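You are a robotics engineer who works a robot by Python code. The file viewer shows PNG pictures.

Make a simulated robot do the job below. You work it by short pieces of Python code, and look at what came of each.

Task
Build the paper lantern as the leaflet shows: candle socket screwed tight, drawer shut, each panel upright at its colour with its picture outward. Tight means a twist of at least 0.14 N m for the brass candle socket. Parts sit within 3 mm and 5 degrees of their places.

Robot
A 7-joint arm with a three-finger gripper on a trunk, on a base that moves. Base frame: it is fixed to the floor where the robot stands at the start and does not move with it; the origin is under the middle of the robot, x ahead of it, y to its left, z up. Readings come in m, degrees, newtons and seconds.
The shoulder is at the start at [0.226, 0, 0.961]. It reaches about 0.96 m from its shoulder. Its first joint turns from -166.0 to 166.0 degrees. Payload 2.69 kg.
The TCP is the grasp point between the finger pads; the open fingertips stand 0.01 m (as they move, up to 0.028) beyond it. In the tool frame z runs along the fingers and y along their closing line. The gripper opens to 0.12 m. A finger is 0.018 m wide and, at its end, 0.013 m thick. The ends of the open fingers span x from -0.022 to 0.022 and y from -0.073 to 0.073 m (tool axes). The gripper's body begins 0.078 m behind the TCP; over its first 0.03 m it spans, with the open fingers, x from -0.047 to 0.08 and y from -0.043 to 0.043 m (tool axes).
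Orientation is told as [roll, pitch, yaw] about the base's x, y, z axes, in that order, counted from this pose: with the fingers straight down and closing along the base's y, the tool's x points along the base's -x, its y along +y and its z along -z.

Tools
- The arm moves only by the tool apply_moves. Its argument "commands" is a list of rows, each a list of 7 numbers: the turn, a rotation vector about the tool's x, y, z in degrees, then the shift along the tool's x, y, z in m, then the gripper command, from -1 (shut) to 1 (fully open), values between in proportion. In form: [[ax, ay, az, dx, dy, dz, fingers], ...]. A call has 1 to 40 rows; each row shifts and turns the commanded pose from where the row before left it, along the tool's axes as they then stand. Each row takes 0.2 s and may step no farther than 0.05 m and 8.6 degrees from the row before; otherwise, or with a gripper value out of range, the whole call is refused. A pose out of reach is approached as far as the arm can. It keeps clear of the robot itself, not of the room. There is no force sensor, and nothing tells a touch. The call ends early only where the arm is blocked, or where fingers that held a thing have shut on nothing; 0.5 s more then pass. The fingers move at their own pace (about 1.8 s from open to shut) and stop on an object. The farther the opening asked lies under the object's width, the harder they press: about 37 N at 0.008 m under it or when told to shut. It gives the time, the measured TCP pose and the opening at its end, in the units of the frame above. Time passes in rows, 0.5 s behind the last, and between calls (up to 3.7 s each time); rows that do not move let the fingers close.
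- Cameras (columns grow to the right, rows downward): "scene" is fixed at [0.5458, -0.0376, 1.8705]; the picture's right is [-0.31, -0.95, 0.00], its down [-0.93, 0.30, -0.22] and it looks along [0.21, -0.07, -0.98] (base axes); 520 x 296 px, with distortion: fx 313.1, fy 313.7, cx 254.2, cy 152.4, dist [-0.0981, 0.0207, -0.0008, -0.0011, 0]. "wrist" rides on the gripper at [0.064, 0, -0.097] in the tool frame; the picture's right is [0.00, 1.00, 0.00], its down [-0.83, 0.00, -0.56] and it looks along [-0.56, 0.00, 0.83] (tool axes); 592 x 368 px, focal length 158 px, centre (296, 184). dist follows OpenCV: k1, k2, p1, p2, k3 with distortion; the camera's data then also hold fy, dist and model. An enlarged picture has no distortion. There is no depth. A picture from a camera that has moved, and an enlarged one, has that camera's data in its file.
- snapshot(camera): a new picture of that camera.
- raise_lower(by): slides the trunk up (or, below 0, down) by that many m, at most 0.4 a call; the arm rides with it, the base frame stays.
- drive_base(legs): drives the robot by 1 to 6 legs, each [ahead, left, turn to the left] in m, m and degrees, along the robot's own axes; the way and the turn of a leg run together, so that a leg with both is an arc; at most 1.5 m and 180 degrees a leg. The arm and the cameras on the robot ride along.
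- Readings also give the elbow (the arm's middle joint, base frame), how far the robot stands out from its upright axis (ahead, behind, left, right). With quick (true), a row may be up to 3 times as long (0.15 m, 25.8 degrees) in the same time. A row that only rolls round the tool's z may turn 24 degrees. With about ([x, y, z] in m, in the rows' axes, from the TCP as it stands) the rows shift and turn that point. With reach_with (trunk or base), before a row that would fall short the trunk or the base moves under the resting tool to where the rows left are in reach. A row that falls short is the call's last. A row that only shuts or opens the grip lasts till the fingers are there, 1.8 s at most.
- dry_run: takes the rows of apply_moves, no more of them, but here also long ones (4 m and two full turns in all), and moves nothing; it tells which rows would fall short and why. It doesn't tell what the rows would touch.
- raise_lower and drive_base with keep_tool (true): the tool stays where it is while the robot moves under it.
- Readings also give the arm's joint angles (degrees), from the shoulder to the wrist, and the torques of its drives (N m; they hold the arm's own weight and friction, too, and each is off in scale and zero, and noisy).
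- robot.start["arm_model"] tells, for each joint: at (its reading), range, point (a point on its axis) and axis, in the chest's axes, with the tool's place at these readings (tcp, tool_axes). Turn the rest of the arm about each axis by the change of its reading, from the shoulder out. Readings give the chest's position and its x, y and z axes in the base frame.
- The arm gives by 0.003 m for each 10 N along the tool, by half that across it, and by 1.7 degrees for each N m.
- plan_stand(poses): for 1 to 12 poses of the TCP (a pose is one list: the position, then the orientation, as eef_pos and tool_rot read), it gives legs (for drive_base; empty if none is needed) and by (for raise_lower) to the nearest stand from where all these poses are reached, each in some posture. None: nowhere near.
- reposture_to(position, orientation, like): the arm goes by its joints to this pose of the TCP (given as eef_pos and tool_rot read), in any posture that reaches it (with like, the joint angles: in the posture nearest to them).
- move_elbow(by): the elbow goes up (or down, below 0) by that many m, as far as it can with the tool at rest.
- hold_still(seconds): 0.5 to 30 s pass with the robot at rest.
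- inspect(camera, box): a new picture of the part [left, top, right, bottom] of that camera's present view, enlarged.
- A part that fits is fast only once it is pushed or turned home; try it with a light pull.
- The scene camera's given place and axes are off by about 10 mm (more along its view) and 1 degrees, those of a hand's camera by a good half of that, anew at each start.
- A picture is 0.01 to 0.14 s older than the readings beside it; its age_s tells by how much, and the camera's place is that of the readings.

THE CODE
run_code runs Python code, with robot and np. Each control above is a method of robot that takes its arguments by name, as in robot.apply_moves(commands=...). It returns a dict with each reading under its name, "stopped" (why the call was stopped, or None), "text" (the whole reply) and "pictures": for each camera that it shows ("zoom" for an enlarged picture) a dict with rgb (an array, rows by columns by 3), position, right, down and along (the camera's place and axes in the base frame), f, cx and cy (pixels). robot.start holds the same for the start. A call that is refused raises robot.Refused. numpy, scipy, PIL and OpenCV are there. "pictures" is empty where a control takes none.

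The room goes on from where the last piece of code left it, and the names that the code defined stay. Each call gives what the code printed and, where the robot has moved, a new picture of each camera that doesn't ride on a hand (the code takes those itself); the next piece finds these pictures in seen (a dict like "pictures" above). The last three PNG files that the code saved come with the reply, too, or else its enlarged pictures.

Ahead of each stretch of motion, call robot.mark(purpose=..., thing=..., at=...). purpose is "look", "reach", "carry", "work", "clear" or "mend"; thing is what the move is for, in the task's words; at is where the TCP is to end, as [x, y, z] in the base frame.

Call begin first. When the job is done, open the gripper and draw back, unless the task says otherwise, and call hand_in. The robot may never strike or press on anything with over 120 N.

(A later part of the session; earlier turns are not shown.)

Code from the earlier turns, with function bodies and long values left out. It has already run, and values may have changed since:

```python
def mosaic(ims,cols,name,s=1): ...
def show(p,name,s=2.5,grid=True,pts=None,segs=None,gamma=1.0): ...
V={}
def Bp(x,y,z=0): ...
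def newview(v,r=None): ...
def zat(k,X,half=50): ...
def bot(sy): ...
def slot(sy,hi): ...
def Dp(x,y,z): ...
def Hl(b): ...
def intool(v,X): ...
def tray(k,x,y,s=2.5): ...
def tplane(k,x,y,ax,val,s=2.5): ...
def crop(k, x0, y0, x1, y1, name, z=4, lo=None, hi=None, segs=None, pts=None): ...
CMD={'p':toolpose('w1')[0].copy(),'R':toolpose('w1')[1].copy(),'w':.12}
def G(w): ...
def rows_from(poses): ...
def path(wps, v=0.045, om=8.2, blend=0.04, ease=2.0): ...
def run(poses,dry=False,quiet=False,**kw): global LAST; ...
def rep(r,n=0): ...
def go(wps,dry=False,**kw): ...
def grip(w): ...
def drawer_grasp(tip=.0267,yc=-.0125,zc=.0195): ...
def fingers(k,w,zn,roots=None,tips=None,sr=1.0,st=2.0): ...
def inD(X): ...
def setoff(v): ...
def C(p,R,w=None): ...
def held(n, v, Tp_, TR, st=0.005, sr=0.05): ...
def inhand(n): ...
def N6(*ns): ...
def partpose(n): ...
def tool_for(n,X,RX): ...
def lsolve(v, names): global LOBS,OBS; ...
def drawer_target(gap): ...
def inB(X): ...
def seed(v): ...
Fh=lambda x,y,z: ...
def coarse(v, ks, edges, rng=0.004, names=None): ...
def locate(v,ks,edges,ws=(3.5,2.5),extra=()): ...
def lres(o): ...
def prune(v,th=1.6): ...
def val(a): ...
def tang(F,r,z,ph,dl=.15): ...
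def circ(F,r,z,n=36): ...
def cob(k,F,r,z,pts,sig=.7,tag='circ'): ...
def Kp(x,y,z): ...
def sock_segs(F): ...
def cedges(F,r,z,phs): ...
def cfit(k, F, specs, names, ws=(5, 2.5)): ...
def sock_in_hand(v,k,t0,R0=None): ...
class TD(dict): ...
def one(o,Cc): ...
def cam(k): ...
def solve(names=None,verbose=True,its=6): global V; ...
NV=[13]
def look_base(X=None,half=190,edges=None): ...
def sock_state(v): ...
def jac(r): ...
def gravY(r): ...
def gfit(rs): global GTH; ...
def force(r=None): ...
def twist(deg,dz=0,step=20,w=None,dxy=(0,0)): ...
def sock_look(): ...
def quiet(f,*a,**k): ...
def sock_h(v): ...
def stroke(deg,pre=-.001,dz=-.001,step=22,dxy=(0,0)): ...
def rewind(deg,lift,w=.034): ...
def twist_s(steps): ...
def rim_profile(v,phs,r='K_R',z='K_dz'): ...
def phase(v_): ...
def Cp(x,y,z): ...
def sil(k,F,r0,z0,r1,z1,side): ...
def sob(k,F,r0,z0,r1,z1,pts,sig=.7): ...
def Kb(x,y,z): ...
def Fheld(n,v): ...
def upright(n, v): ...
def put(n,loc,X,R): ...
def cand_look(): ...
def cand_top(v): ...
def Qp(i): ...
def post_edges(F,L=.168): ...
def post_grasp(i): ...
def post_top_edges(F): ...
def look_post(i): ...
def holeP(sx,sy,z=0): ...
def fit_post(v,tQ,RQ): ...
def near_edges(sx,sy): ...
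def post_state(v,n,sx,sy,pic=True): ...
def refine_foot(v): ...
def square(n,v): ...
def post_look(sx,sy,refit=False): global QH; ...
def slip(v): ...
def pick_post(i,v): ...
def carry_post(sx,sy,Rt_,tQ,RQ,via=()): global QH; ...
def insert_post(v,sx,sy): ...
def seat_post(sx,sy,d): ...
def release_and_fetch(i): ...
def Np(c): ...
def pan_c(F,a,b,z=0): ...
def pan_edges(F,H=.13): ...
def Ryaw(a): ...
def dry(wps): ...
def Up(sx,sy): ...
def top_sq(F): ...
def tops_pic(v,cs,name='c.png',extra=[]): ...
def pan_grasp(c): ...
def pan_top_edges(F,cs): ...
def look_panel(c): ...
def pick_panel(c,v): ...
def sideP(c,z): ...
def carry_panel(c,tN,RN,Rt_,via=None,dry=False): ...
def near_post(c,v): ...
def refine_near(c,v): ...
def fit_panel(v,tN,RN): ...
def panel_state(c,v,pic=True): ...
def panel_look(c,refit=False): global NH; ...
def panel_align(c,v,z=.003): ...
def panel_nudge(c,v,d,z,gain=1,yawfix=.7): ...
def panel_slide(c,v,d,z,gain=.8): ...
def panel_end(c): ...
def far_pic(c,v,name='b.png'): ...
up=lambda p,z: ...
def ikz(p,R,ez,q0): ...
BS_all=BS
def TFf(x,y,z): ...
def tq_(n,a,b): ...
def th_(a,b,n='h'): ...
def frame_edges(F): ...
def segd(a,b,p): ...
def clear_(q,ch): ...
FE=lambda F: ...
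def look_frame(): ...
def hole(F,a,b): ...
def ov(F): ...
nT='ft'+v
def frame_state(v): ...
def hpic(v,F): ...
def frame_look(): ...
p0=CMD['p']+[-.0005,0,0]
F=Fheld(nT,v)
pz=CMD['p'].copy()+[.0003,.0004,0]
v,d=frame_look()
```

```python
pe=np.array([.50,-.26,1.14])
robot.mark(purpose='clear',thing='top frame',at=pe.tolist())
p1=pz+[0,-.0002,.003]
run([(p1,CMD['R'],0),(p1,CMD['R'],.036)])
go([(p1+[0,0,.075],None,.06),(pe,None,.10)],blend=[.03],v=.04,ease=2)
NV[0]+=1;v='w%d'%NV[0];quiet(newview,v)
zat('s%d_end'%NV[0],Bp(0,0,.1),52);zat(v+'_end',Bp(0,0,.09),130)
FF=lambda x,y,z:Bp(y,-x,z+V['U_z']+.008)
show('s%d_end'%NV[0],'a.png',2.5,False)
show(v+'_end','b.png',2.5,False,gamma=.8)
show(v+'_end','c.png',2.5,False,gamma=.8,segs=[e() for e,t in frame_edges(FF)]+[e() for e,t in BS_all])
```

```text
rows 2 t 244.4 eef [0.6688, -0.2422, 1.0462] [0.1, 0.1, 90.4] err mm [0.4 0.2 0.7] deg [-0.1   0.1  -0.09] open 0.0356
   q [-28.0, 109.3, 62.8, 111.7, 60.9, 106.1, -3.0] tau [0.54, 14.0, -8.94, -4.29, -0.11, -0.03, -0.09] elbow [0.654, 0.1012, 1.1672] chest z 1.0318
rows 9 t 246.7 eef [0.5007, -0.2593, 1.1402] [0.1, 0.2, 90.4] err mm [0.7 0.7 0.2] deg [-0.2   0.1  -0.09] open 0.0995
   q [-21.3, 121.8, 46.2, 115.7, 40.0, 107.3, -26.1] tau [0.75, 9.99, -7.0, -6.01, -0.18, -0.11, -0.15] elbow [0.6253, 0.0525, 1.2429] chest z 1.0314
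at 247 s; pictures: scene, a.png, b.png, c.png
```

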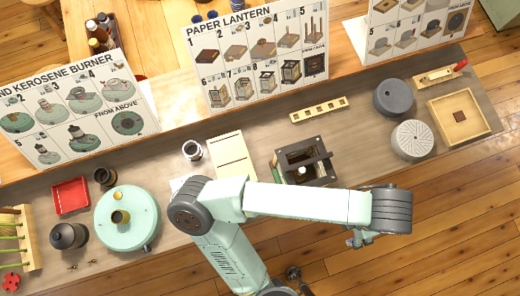

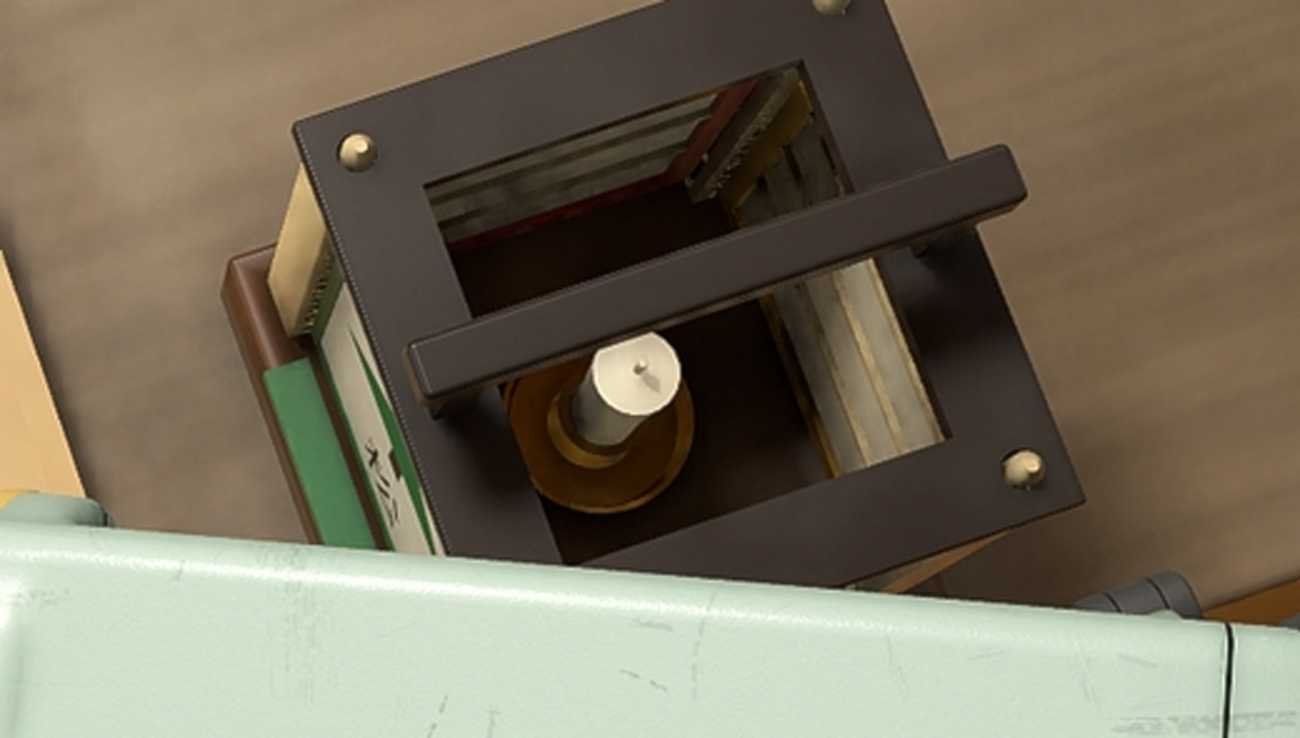

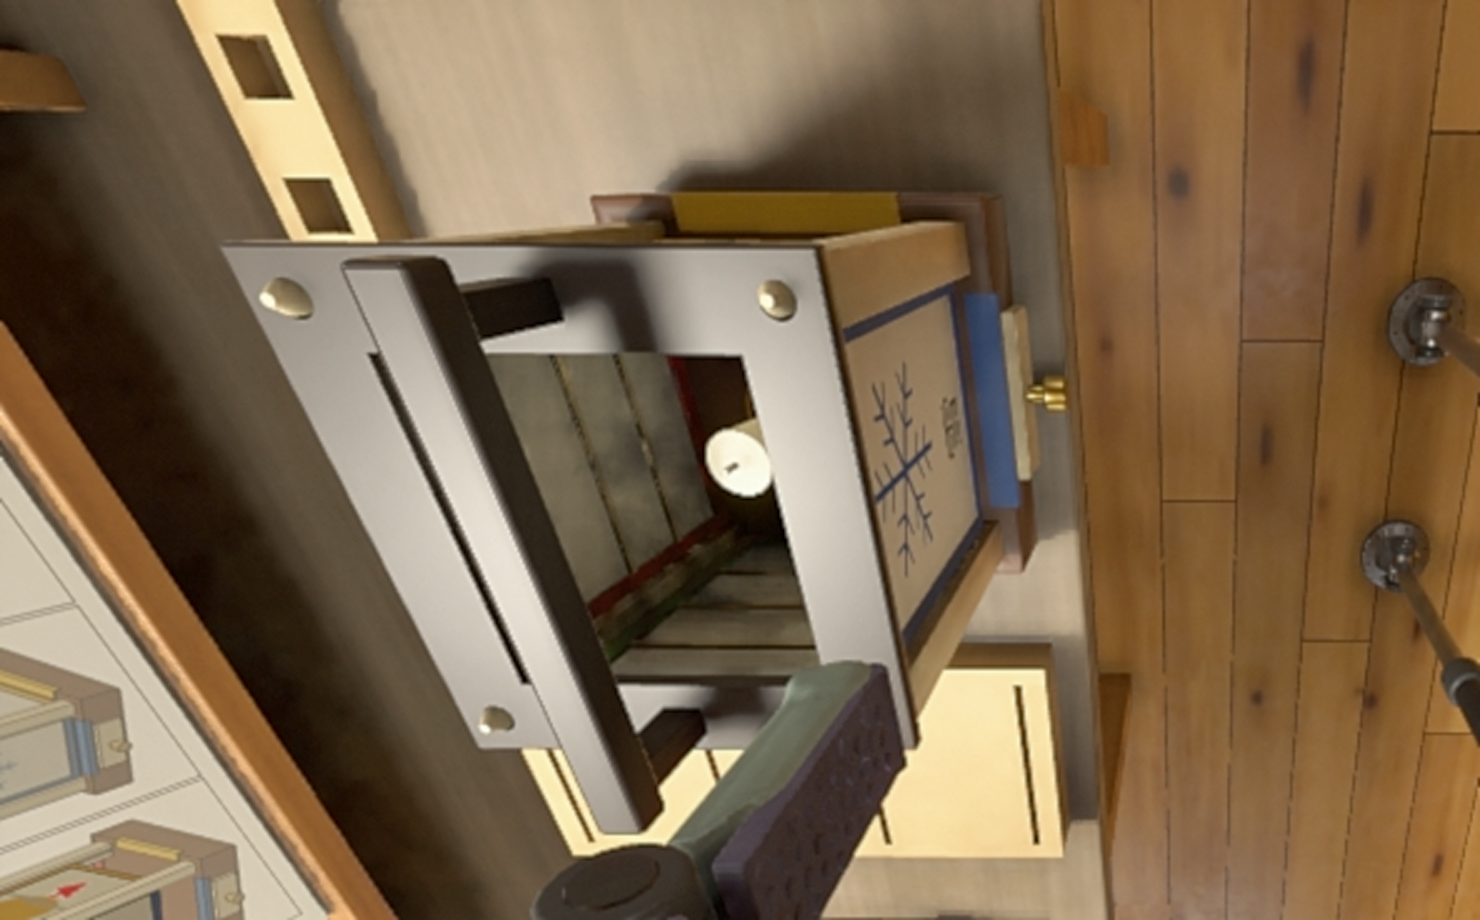

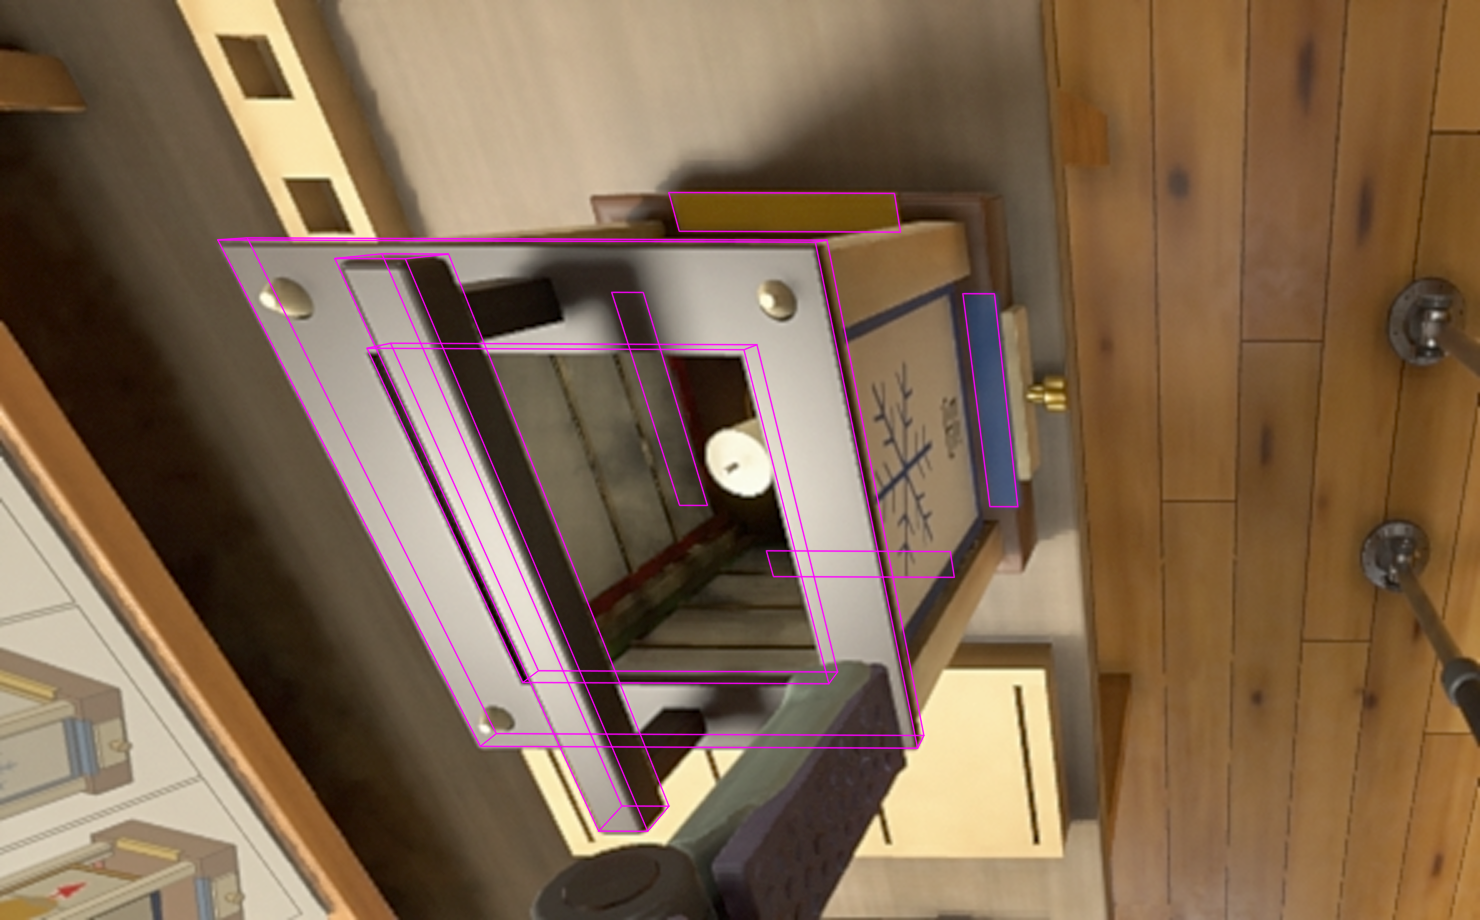

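```python
zat(v+'_dr',Bp(-.08,0,-.015),49);show(v+'_dr','a.png',2,False,gamma=.7)
now=robot.snapshot(camera='scene')['pictures']['scene']['rgb'];st=robot.start['pictures']['scene']['rgb']
mosaic([st,now],1,'b.png',2)
```

```text
at 247 s; pictures: a.png, b.png
```

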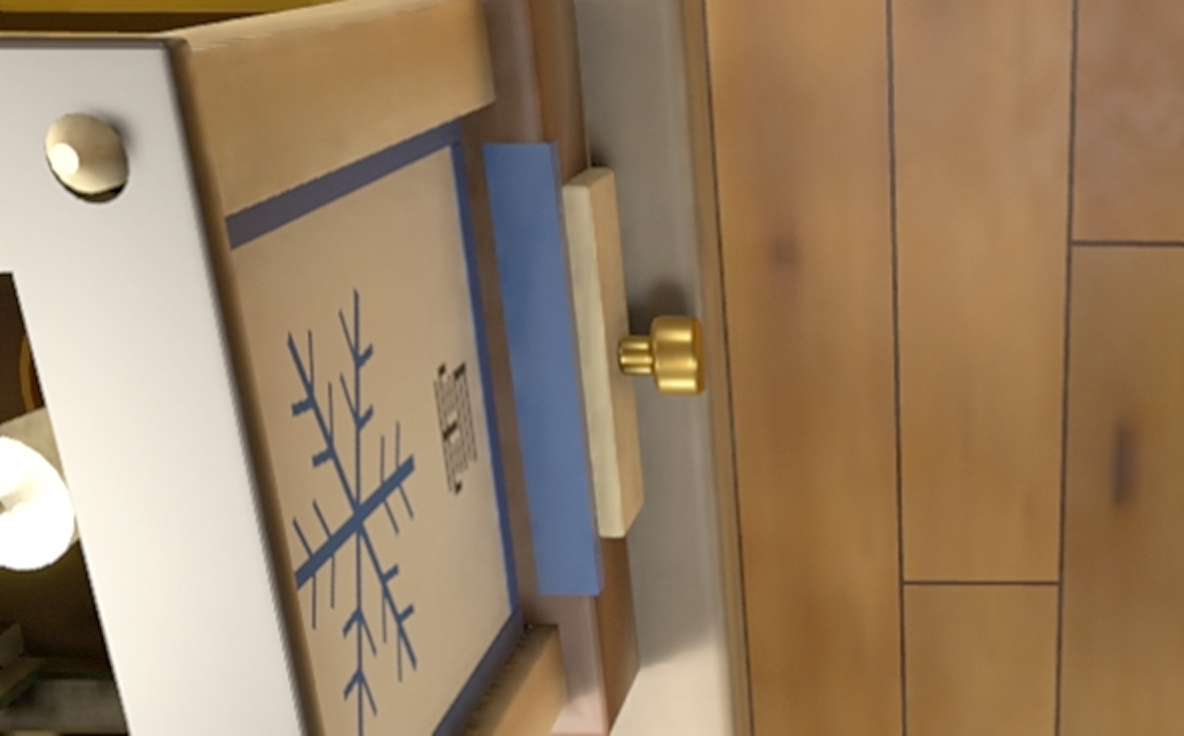

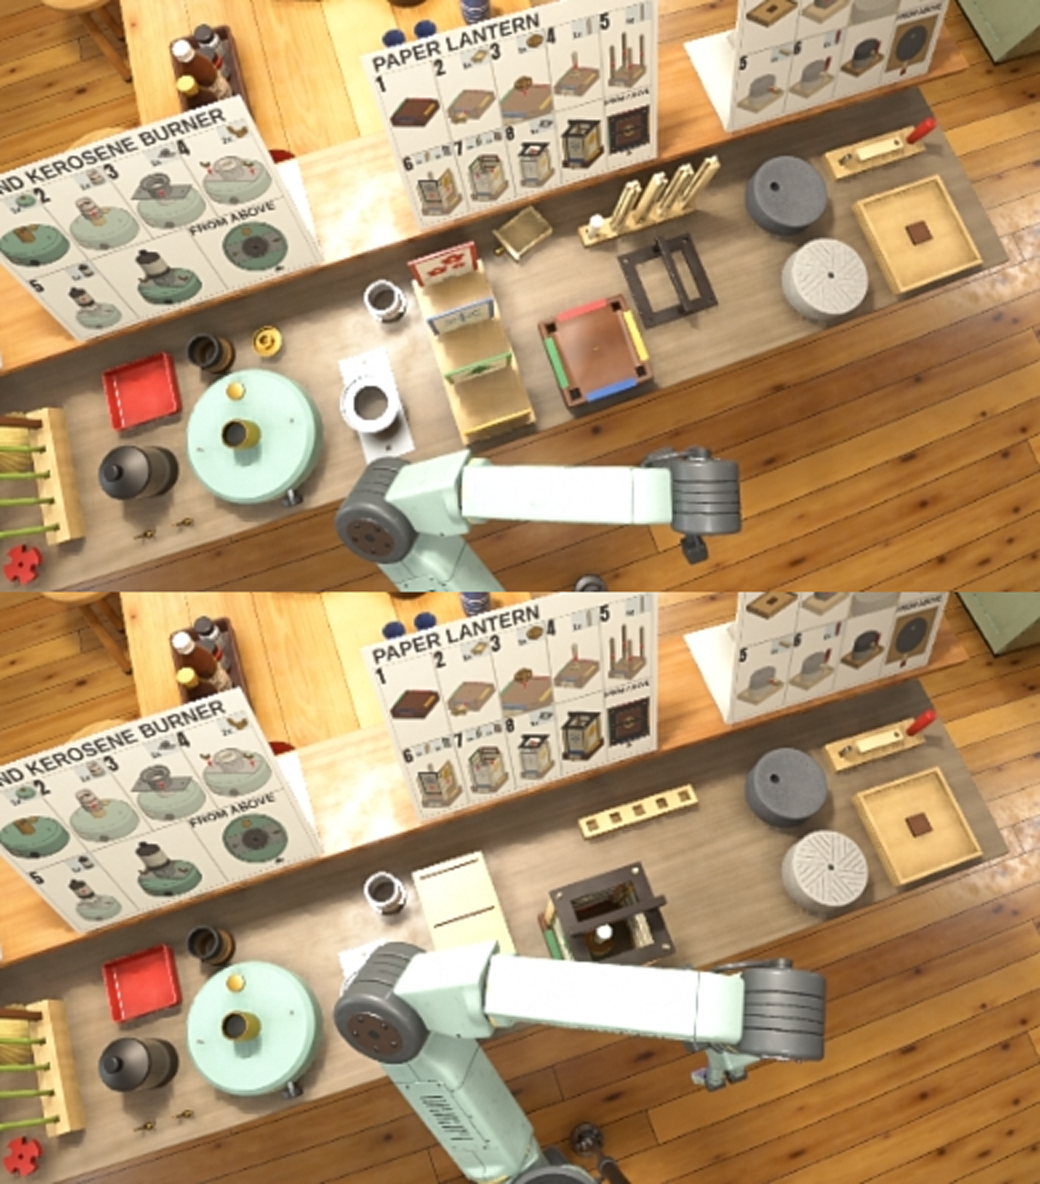

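Request:
hand_in()

```text
Handed in.
```

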